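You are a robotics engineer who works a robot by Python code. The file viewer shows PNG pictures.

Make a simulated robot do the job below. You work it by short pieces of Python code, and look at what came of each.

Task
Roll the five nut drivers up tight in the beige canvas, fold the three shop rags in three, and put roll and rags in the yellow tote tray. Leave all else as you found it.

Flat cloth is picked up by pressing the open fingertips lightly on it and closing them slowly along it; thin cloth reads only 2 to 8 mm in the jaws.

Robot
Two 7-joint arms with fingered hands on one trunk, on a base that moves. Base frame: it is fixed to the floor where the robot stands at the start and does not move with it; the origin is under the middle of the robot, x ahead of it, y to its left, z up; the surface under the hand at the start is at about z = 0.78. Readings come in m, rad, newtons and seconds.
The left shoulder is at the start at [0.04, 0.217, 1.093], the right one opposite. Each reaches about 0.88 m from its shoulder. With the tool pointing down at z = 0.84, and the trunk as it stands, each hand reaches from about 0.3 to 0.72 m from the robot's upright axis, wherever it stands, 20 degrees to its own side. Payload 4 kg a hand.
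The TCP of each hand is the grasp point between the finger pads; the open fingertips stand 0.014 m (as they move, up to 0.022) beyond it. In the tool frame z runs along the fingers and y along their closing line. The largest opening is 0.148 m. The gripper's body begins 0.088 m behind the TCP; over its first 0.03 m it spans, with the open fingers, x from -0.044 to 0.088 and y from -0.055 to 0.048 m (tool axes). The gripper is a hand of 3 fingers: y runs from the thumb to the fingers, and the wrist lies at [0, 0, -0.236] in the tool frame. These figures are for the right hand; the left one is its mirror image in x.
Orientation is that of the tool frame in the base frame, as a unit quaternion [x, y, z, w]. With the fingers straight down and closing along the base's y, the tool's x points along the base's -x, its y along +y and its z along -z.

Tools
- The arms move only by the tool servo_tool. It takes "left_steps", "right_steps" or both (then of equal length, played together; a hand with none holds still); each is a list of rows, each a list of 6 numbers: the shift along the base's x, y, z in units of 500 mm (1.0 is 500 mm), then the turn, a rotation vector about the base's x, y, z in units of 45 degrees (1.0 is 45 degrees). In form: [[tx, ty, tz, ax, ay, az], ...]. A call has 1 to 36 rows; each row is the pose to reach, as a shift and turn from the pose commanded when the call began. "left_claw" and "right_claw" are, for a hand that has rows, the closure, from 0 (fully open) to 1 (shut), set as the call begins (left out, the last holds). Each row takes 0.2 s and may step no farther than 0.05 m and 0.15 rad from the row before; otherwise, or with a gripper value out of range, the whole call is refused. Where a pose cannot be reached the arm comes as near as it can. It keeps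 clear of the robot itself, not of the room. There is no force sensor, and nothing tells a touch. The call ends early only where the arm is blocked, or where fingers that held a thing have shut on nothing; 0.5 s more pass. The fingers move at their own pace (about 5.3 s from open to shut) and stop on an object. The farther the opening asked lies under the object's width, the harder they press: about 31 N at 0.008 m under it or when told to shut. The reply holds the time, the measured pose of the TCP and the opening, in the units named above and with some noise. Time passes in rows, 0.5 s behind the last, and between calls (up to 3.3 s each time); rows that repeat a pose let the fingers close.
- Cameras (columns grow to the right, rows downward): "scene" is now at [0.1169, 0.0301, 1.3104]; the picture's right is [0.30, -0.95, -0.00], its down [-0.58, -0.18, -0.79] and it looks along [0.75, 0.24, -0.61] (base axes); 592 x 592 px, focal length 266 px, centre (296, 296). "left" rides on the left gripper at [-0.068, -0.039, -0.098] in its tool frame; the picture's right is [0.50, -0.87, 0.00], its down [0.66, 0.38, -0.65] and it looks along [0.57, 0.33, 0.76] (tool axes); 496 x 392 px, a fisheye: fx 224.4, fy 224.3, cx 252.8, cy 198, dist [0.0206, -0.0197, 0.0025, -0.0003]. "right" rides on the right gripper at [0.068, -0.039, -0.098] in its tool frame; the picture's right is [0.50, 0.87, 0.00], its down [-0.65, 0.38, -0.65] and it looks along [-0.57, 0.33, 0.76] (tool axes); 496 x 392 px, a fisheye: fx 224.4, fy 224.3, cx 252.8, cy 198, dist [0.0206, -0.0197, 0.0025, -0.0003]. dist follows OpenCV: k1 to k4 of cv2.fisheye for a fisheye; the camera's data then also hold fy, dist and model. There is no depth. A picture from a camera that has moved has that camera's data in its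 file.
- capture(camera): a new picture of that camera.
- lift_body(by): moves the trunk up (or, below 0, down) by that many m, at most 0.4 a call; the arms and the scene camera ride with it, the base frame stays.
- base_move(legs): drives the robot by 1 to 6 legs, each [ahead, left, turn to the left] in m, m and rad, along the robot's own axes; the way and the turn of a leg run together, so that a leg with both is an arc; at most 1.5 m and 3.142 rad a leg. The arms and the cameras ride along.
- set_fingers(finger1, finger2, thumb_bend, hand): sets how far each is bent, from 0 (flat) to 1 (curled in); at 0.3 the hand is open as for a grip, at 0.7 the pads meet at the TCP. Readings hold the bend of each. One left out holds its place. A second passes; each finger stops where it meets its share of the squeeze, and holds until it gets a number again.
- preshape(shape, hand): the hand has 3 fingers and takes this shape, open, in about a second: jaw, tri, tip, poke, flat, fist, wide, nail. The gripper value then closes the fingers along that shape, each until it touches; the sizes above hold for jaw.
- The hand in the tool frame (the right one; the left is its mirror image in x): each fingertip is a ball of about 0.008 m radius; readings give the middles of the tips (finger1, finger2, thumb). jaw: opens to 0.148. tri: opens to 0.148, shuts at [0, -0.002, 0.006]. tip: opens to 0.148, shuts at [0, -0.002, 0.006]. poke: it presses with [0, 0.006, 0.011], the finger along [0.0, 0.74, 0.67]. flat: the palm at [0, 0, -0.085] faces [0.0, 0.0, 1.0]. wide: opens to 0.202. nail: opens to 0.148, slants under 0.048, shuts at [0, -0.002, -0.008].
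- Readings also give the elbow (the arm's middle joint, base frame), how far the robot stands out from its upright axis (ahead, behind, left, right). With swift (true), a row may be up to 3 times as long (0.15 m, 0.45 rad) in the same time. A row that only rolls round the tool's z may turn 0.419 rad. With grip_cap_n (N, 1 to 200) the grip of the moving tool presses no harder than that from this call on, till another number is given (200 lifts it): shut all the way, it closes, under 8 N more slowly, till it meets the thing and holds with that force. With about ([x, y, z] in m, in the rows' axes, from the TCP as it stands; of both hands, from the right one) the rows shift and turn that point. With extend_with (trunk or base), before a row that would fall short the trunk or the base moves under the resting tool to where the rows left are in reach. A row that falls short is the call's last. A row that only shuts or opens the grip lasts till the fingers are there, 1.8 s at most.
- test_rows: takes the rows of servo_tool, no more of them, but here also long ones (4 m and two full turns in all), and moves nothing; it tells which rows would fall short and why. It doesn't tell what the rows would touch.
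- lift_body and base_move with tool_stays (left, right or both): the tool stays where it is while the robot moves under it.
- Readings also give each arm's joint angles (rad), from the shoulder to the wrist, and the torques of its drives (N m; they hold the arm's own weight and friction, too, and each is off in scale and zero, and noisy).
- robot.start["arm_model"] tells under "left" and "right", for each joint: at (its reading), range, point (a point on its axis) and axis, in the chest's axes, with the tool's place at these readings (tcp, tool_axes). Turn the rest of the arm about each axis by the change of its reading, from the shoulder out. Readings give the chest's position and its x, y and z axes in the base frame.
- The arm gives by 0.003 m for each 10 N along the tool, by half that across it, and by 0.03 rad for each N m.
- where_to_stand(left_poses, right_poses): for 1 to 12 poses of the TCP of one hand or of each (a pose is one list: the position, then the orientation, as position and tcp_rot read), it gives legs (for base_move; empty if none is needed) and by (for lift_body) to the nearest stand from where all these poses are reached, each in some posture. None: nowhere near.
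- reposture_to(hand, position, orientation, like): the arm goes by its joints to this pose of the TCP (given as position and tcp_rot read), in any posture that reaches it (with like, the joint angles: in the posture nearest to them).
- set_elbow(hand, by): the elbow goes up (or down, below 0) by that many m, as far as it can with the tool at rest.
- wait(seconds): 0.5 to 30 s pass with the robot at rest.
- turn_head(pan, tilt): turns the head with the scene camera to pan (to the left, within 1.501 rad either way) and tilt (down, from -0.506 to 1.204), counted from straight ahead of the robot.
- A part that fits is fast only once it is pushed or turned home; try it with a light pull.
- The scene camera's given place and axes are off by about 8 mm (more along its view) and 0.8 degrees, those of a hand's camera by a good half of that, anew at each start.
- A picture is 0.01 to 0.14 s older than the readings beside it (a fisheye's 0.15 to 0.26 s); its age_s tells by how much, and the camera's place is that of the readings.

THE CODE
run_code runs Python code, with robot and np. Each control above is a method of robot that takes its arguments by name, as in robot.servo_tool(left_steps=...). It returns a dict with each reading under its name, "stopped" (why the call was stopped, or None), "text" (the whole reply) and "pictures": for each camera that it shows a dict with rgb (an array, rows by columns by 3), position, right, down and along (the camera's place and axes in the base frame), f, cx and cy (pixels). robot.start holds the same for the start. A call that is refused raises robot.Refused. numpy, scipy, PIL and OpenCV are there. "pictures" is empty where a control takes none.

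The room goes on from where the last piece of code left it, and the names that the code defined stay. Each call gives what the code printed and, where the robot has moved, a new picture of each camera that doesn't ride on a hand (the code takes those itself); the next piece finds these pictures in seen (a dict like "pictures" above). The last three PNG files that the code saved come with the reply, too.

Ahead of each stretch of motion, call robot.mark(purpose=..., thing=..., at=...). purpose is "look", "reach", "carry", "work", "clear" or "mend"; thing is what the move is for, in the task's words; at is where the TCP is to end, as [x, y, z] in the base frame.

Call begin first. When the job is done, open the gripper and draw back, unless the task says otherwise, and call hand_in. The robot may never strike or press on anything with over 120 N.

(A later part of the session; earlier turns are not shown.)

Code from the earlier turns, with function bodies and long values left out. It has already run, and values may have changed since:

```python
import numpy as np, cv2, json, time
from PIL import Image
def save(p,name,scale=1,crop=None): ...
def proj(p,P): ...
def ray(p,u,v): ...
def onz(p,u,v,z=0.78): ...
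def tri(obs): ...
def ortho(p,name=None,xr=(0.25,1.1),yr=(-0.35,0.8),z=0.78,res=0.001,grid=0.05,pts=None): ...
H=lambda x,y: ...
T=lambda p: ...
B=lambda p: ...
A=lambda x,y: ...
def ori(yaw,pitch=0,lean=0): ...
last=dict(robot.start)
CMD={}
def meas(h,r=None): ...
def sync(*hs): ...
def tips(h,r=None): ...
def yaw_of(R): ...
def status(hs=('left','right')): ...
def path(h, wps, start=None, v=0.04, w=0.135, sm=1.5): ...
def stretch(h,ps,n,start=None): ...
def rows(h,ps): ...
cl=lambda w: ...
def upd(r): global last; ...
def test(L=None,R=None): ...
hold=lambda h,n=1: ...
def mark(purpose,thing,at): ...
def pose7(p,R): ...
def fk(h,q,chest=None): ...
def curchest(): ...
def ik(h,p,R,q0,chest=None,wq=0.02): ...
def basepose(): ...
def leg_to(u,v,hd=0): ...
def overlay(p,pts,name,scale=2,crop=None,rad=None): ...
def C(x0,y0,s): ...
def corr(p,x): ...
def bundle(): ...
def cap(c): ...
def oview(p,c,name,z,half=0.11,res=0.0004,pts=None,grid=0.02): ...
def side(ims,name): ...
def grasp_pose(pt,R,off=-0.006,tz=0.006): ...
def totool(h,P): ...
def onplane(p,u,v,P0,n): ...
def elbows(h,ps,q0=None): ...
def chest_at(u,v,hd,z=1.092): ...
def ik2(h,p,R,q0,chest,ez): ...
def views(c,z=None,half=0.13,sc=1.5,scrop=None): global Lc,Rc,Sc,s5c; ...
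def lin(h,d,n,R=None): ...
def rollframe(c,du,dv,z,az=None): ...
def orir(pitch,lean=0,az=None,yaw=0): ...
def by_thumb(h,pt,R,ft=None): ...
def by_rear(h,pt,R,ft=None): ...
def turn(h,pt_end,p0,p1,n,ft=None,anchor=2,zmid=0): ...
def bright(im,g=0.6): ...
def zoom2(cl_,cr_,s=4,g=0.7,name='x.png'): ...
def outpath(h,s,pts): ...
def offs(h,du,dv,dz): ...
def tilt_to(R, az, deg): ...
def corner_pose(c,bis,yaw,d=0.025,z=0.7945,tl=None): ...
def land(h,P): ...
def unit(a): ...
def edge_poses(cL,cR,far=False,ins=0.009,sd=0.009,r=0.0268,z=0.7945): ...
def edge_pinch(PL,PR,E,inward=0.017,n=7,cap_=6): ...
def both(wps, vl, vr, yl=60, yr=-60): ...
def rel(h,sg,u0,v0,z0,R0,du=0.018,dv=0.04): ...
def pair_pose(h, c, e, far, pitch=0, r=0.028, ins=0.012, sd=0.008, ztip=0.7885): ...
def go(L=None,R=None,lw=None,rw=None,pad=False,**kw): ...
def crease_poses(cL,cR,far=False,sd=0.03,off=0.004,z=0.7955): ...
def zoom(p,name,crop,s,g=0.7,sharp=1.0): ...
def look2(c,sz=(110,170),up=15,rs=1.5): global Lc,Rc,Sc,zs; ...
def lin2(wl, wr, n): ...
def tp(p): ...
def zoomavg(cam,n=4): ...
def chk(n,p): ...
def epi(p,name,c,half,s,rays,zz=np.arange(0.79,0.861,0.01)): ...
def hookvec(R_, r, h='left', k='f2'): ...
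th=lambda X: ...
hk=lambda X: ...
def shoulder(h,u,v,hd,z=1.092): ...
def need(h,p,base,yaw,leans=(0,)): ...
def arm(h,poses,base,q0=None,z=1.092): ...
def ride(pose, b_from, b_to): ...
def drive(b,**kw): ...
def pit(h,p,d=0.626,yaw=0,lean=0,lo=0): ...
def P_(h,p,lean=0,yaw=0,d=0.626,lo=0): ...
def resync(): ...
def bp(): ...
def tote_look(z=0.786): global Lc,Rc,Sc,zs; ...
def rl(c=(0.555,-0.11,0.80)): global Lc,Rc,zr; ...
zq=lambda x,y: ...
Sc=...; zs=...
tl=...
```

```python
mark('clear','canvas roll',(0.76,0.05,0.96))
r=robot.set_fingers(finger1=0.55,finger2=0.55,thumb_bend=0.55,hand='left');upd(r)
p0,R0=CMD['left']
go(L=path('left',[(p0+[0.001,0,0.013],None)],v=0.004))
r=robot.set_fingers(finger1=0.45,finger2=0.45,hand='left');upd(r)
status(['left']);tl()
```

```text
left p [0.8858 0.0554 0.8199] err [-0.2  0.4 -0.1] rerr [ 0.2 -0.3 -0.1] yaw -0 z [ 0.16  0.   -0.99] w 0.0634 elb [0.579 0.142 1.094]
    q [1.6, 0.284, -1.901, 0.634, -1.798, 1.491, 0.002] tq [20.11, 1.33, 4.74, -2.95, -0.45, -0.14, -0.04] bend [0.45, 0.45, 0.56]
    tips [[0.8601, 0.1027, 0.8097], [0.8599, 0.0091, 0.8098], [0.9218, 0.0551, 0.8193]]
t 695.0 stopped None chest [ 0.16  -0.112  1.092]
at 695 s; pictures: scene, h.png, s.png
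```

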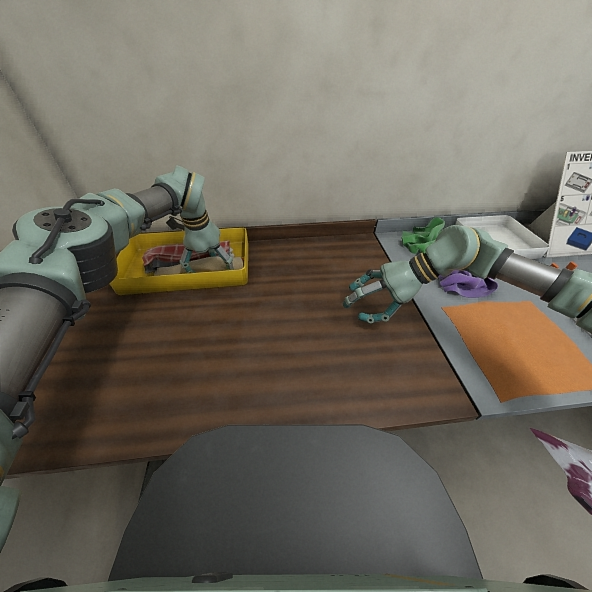

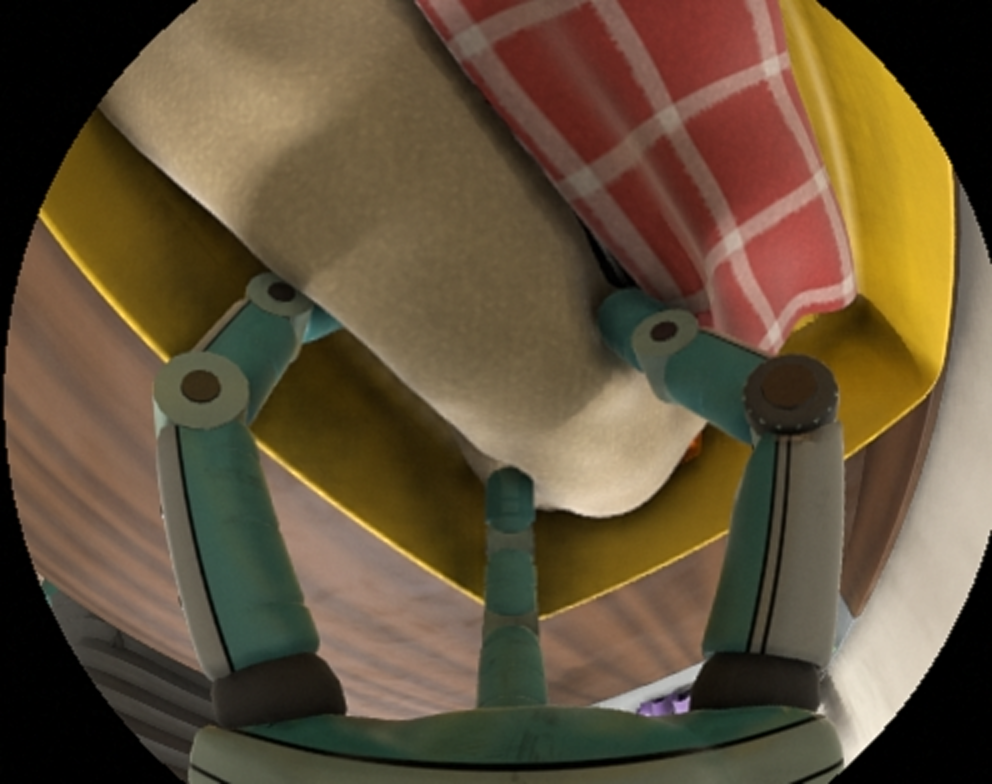

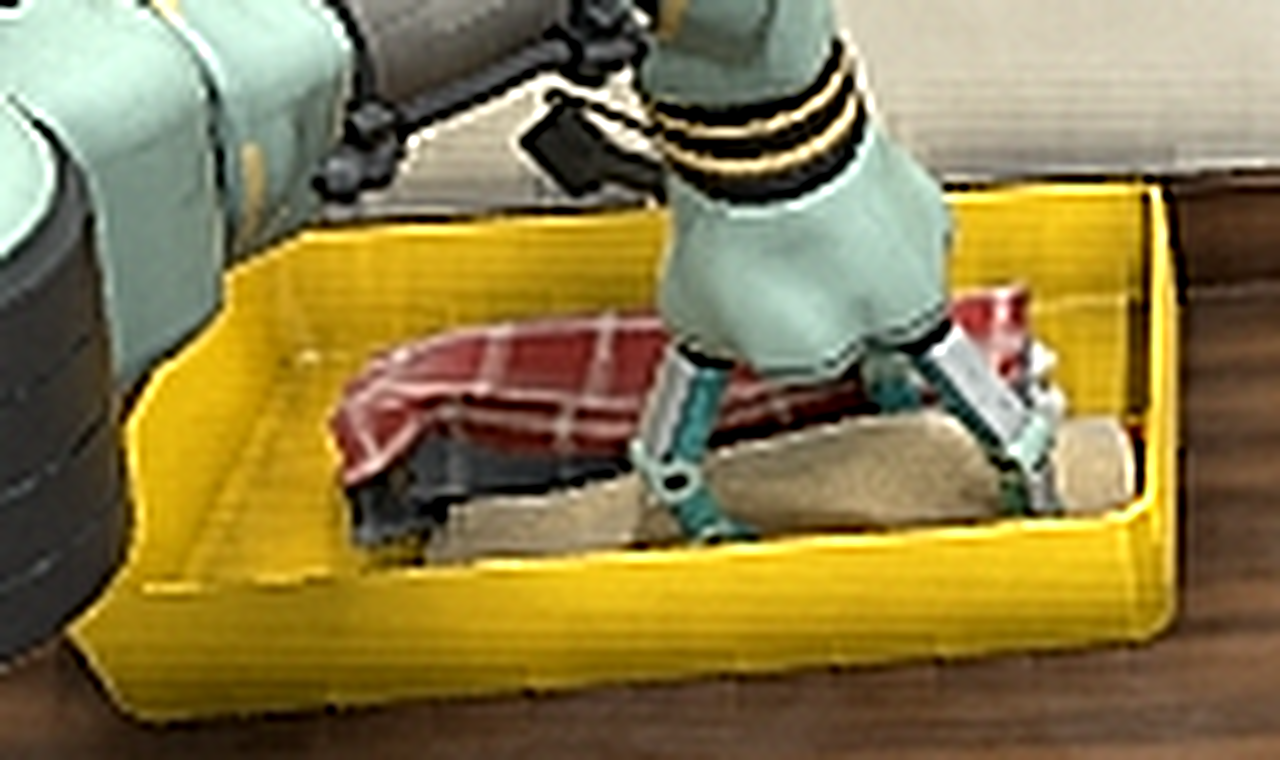

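```python
p0,R0=CMD['left']
go(L=path('left',[(p0+[-0.004,0,0.007],None,0.004),(p0+[-0.009,0,0.022],None,0.005),(p0+[-0.012,0,0.045],None,0.012),((0.85,0.055,0.915),None,0.025)]))
status(['left']);tl()
```

```text
left p [0.8484 0.0552 0.9145] err [-1.6  0.2 -0.5] rerr [ 0.2 -0.2 -0.1] yaw -0 z [ 0.16  0.   -0.99] w 0.0634 elb [0.561 0.193 1.166]
    q [1.813, 0.426, -1.925, 1.0, -1.829, 1.613, 0.15] tq [18.59, -0.26, 6.04, -3.28, -0.41, 0.07, -0.07] bend [0.45, 0.45, 0.56]
    tips [[0.8227, 0.1026, 0.9044], [0.8225, 0.009, 0.9045], [0.8844, 0.055, 0.9138]]
t 697.8 stopped None chest [ 0.159 -0.112  1.092]
at 698 s; pictures: scene, h.png, s.png
```

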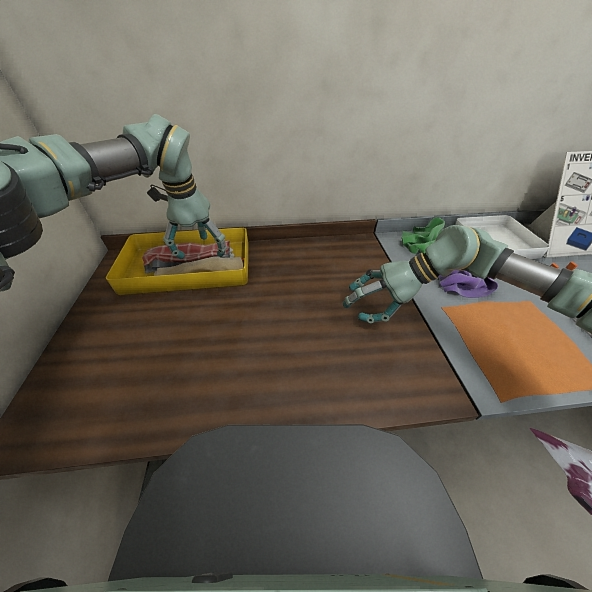

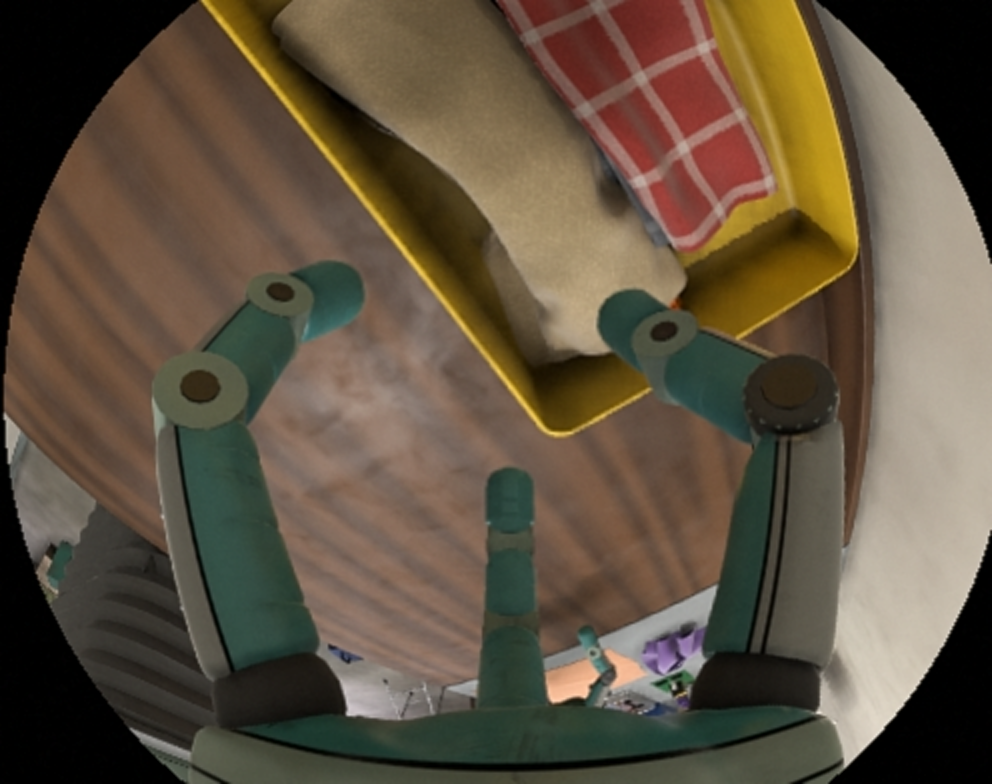

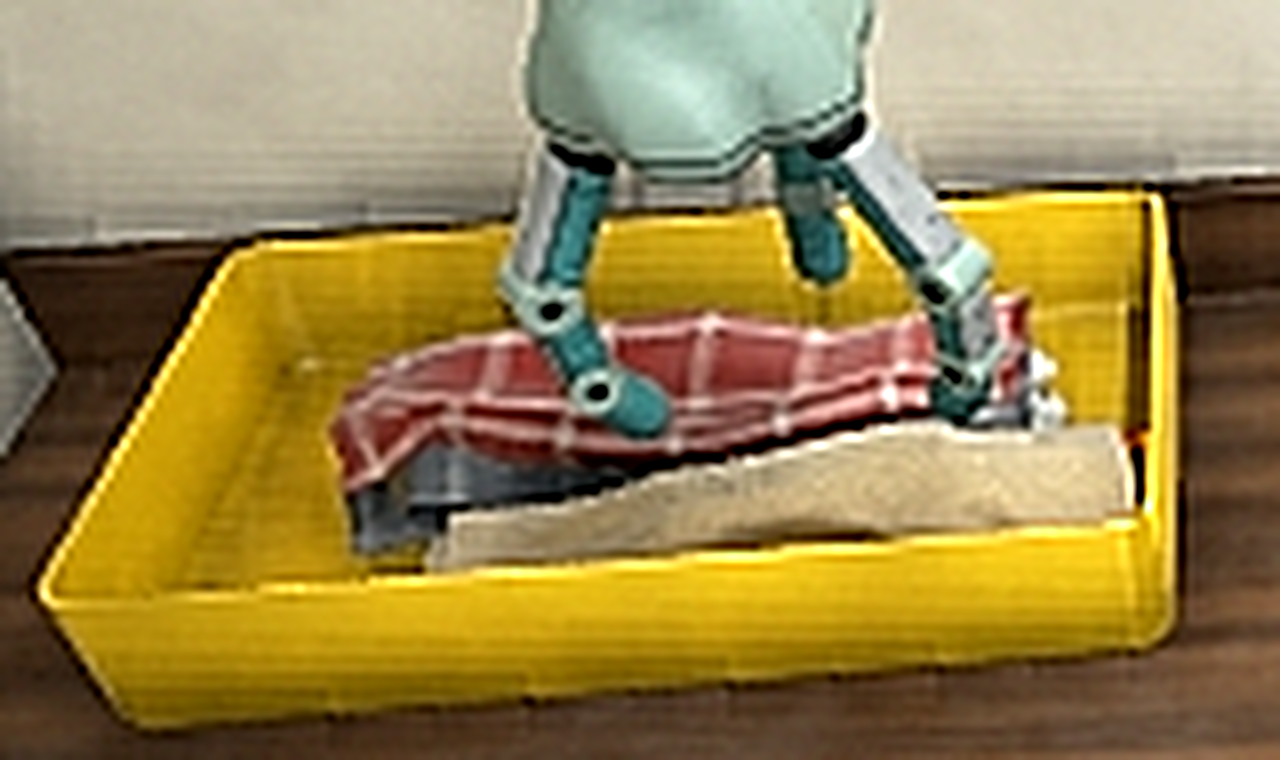

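```python
Lc,Rc,Sc=zoomavg('left',8),zoomavg('right',6),zoomavg('scene',8)
zoom(Lc,'h.png',(110,0,440,230),4,g=0.8)
a=ortho(Lc,None,(0.80,1.06),(-0.07,0.30),0.812,0.0004,0.02)
side([a],'c.png')
uv=proj(Rc,[0.89,0.05,0.82]);print(uv)
Image.fromarray(cv2.resize(Rc['rgb'],None,fx=2,fy=2,interpolation=cv2.INTER_CUBIC)).save('r.png')
```

```text
[138.6347 158.396 ]
at 698 s; pictures: h.png, c.png, r.png
```

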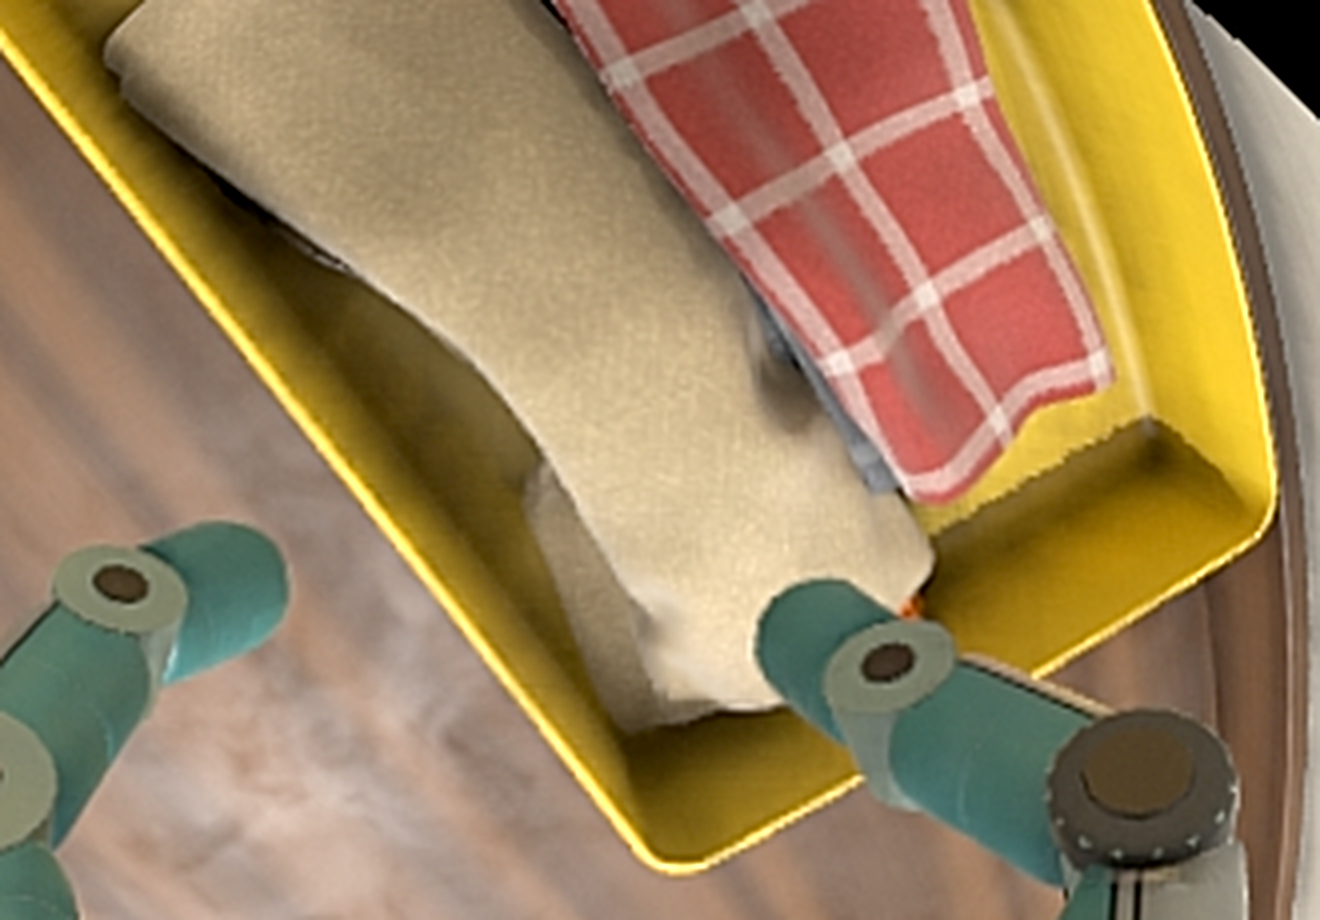

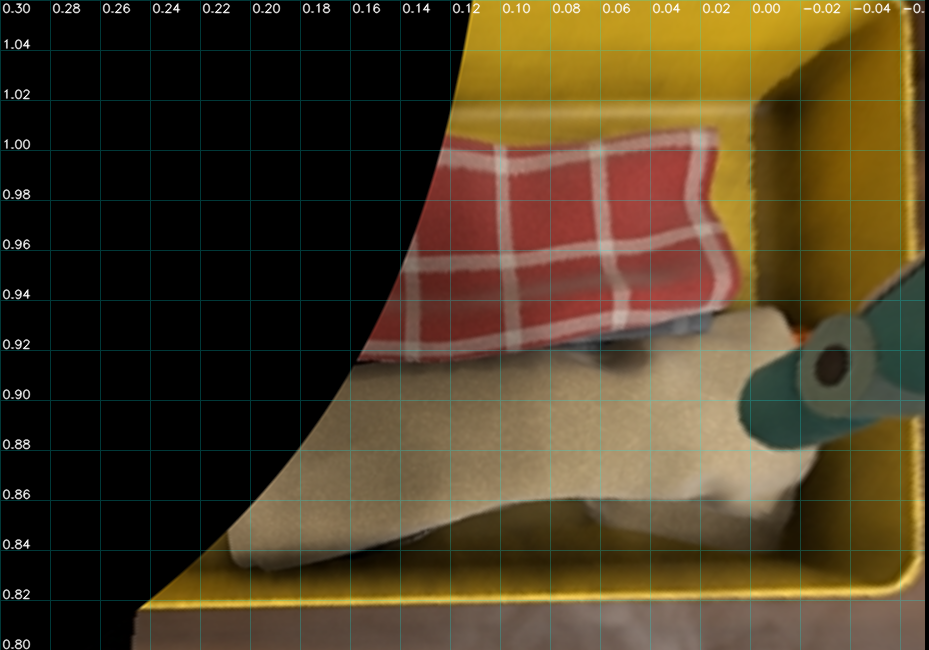

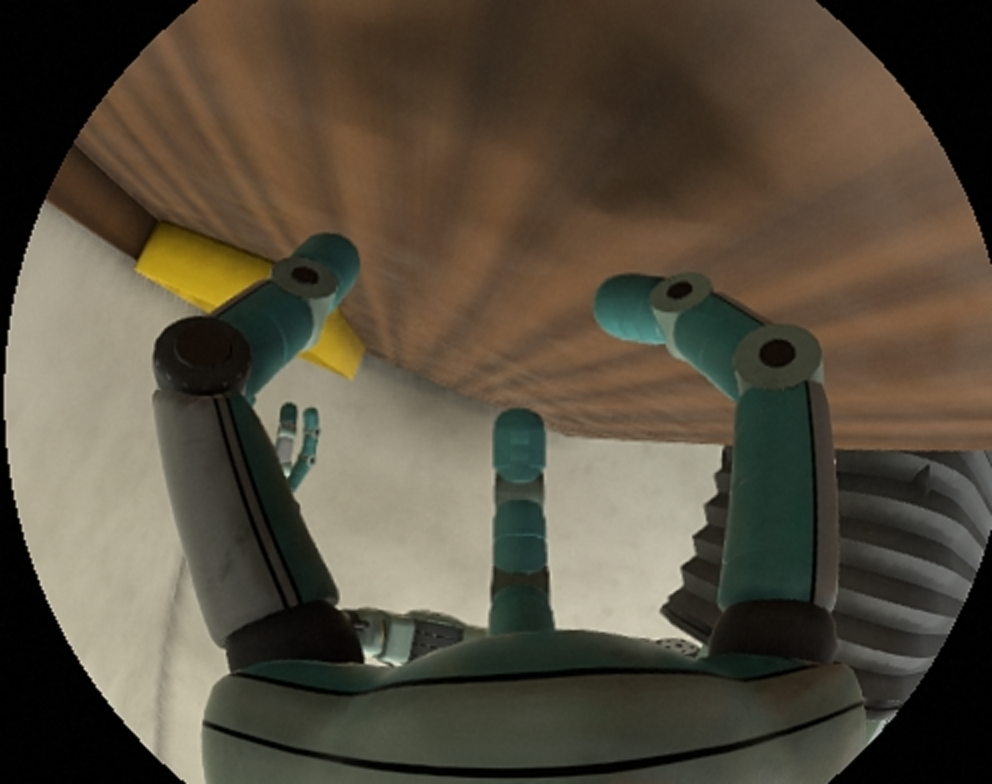

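```python
for tgt,R in [((0.80,0.12,0.98),ori(0,20)),((0.80,0.14,0.99),ori(20,20)),((0.80,0.12,0.98),ori(-20,20)),((0.78,0.08,0.98),ori(0,25)),((0.82,0.16,0.99),ori(0,20))]:
    ps=path('left',[(tgt,R)],v=0.03)
    e=elbows('left',ps);print(tgt,np.round(e[-1],3))
    # predicted camera
    p,Rr=ps[-1];c=p+Rr.apply([-0.068,-0.039,-0.098]);ax=Rr.apply([0.57,0.33,0.76]);rt=Rr.apply([0.5,-0.87,0]);dn=Rr.apply([0.66,0.38,-0.65])
    out=[]
    for q in [(0.87,0.21,0.80),(0.88,-0.03,0.81),(0.95,0.27,0.81),(1.0,0.27,0.81)]:
        d=np.array(q)-c;x,y,z=d@rt,d@dn,d@ax;th=np.arctan2(np.hypot(x,y),z);out.append((int(252.8+224.4*th*x/np.hypot(x,y)),int(198+224.4*th*y/np.hypot(x,y))))
    print('  cam',np.round(c,3),out)
```

```text
(0.8, 0.12, 0.98) [ 0.504  0.297  1.201  0.     0.     1.986  0.741 -1.915  1.493 -1.974  1.546  0.377]
  cam [0.803 0.188 1.085] [(218, 39), (309, 177), (250, -26), (282, -37)]
(0.8, 0.14, 0.99) [ 0.497  0.308  1.2    0.     0.     1.992  0.776 -1.892  1.475 -1.985  1.583  0.658]
  cam [0.779 0.217 1.087] [(243, 46), (277, 194), (297, -2), (327, -1)]
(0.8, 0.12, 0.98) [ 0.503  0.296  1.205  0.     0.     2.003  0.736 -1.946  1.493 -1.949  1.523  0.035]
  cam [0.823 0.171 1.093] [(199, 55), (335, 157), (202, -16), (228, -38)]
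(0.78, 0.08, 0.98) [ 0.504  0.296  1.203  0.     0.     1.99   0.737 -1.893  1.689 -2.089  1.515  0.616]
  cam [0.774 0.148 1.085] [(203, 14), (299, 154), (234, -45), (264, -53)]
(0.82, 0.16, 0.99) [ 0.5    0.303  1.2    0.     0.     1.991  0.76  -1.926  1.357 -1.934  1.549  0.215]
  cam [0.823 0.228 1.095] [(220, 73), (305, 198), (251, 5), (282, -7)]
at 698 s; pictures: none, as the robot has not moved
```

```python
mark('clear','yellow tote tray',(0.80,0.14,0.99))
L=path('left',[((0.80,0.14,0.99),ori(10,18))],v=0.02)
R=path('right',[((0.66,-0.29,0.90),None),((0.62,-0.27,0.96),None)],v=0.02)
test(L,R)
go(L=L,R=R,lw=0.148,rw=0.148)
status(['left','right'])
Lc,Rc,Sc=zoomavg('left',8),zoomavg('right',3),zoomavg('scene',8)
zoom(Lc,'h.png',(150,0,420,240),4,g=0.8)
uv=proj(Sc,[0.9,0.14,0.83]).astype(int);zs=zoom(Sc,'s.png',(uv[0]-80,uv[1]-55,uv[0]+80,uv[1]+40),8,g=1.0)
side([ortho(Lc,None,(0.80,1.06),(-0.07,0.34),0.812,0.0004,0.02)],'c.png')
```

```text
every row is in reach
left fingertips at the last pose, as now bent (base frame): [[0.629, 0.478, 0.974], [0.68, 0.4, 0.978], [0.705, 0.472, 0.995]]
right fingertips at the last pose, as now bent (base frame): [[0.665, -0.015, 0.936], [0.655, 0.023, 0.976], [0.733, 0.022, 0.956]]
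left p [0.7994 0.1401 0.9902] err [-0.6  0.1  0.2] rerr [ 0.3 -0.2 -0. ] yaw 10 z [ 0.31  0.01 -0.95] w 0.1475 elb [0.497 0.306 1.207]
    q [2.018, 0.763, -1.92, 1.464, -1.955, 1.604, 0.466] tq [14.54, -2.79, 7.01, -3.41, -0.66, -0.21, 0.03] bend [0.3, 0.3, 0.3]
    tips [[0.7511, 0.2029, 0.9689], [0.7752, 0.0631, 0.9755], [0.8781, 0.154, 1.0098]]
right p [ 0.6196 -0.2706  0.9598] err [-0.4 -0.6 -0.2] rerr [-0.2 -0.4 -0.4] yaw -10 z [ 0.13  0.69 -0.71] w 0.147 elb [ 0.387 -0.627  1.084]
    q [1.508, 0.927, -1.36, 1.915, -1.497, 1.234, 0.642] tq [14.95, 1.1, 6.59, -0.54, 0.38, -0.42, -0.14] bend [0.3, 0.3, 0.29]
    tips [[0.5721, -0.3094, 0.9052], [0.5884, -0.2094, 1.005], [0.7011, -0.2811, 0.9564]]
t 701.1 stopped None chest [ 0.159 -0.111  1.092]
at 701 s; pictures: scene, h.png, s.png, c.png
```

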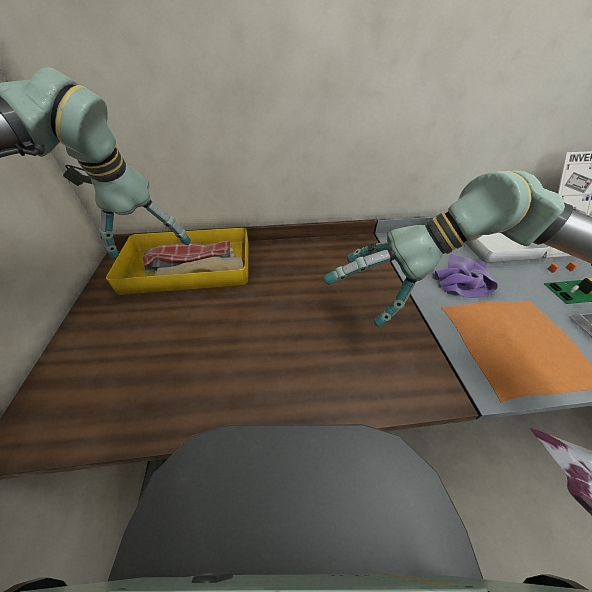

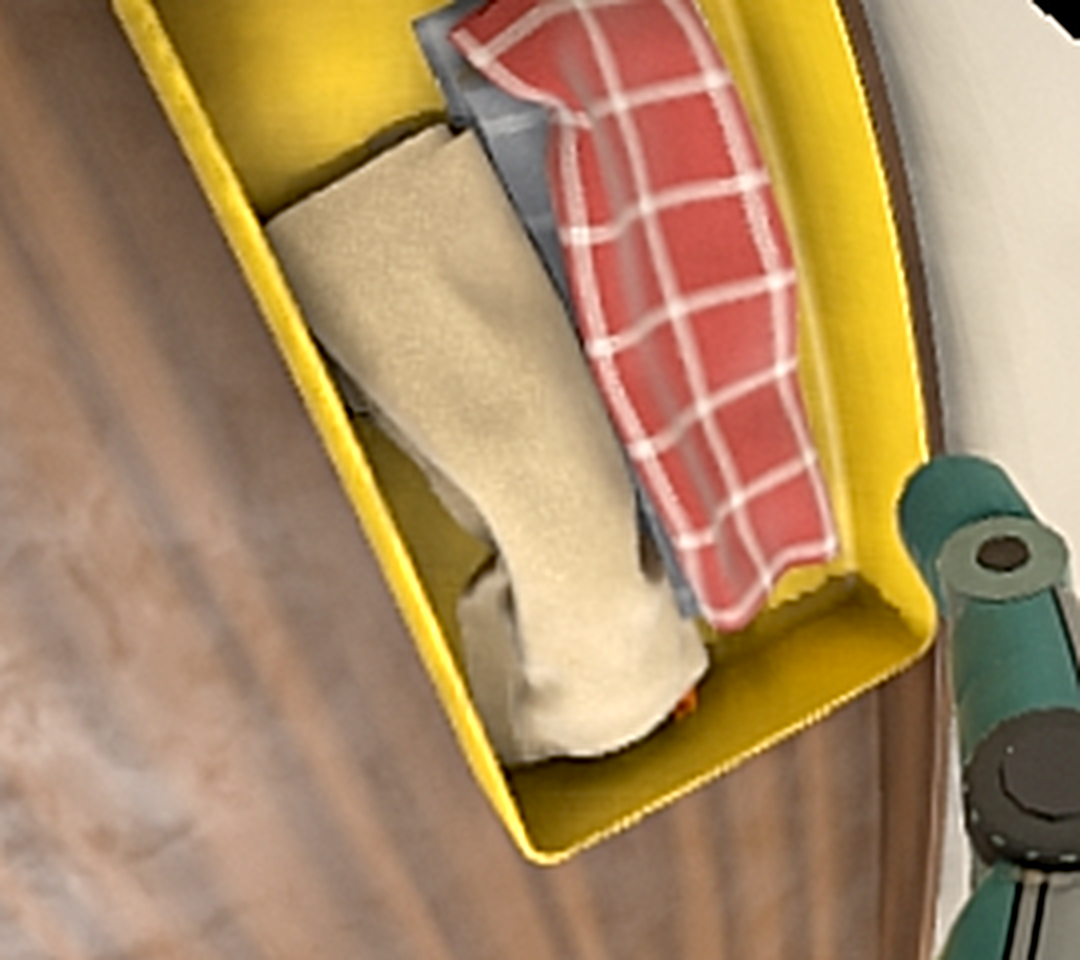

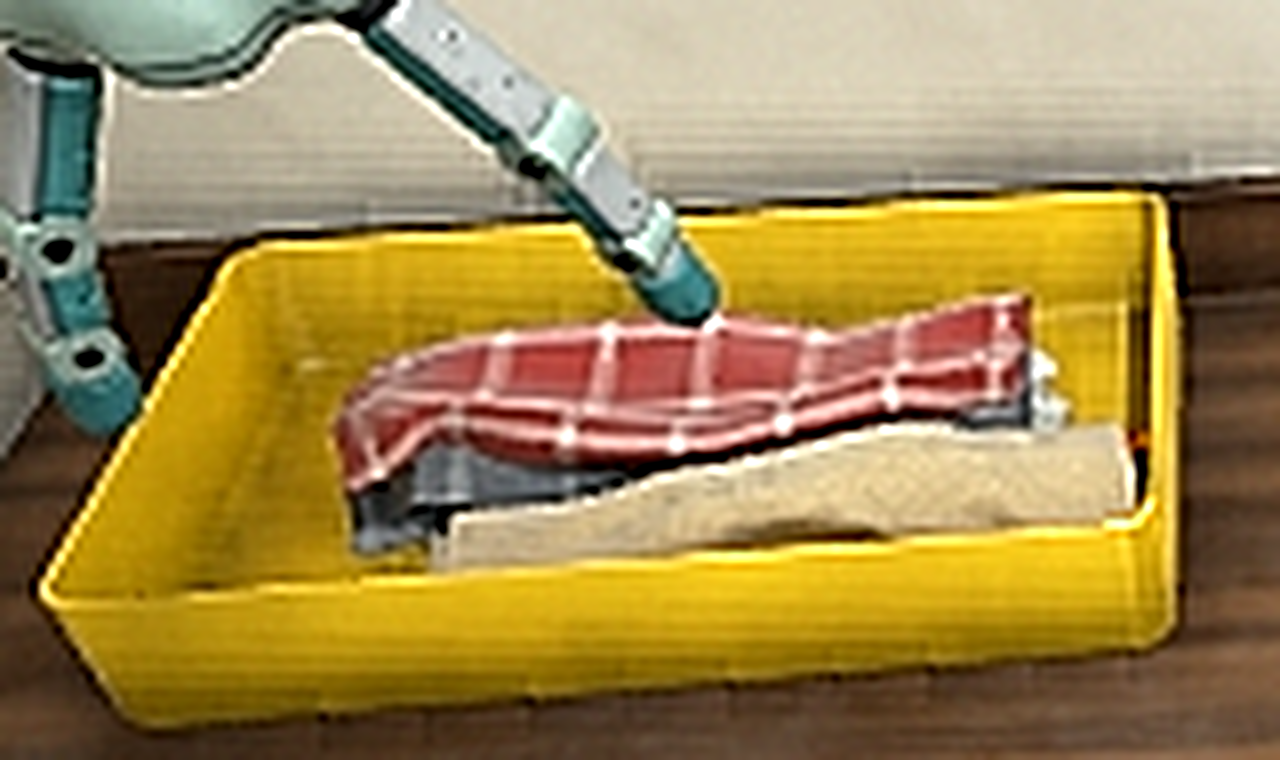

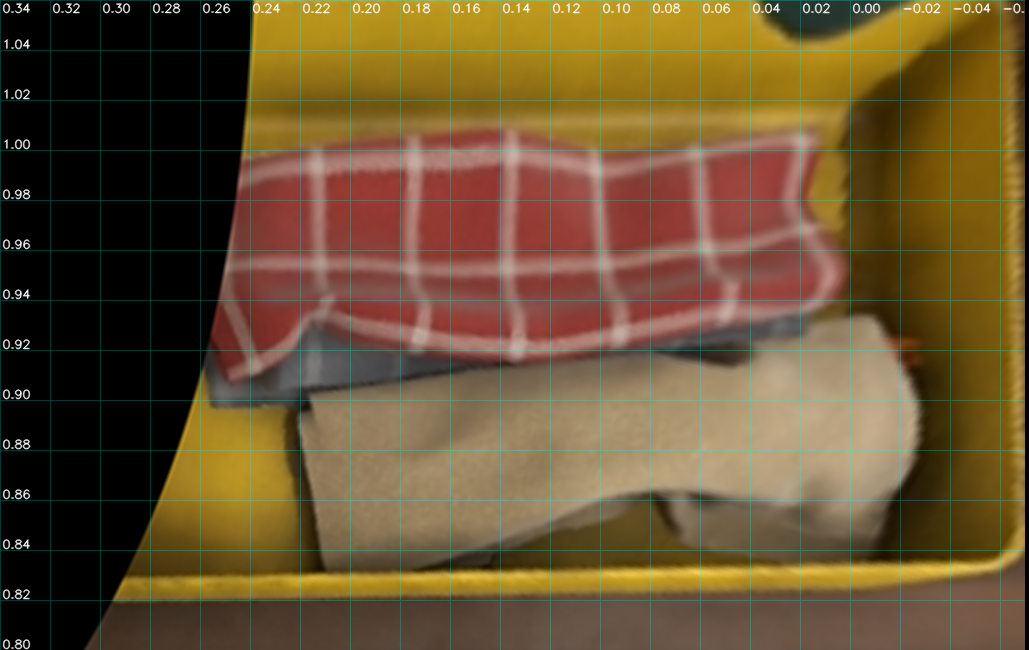

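Request:
hand_in()

```text
Handed in.
```

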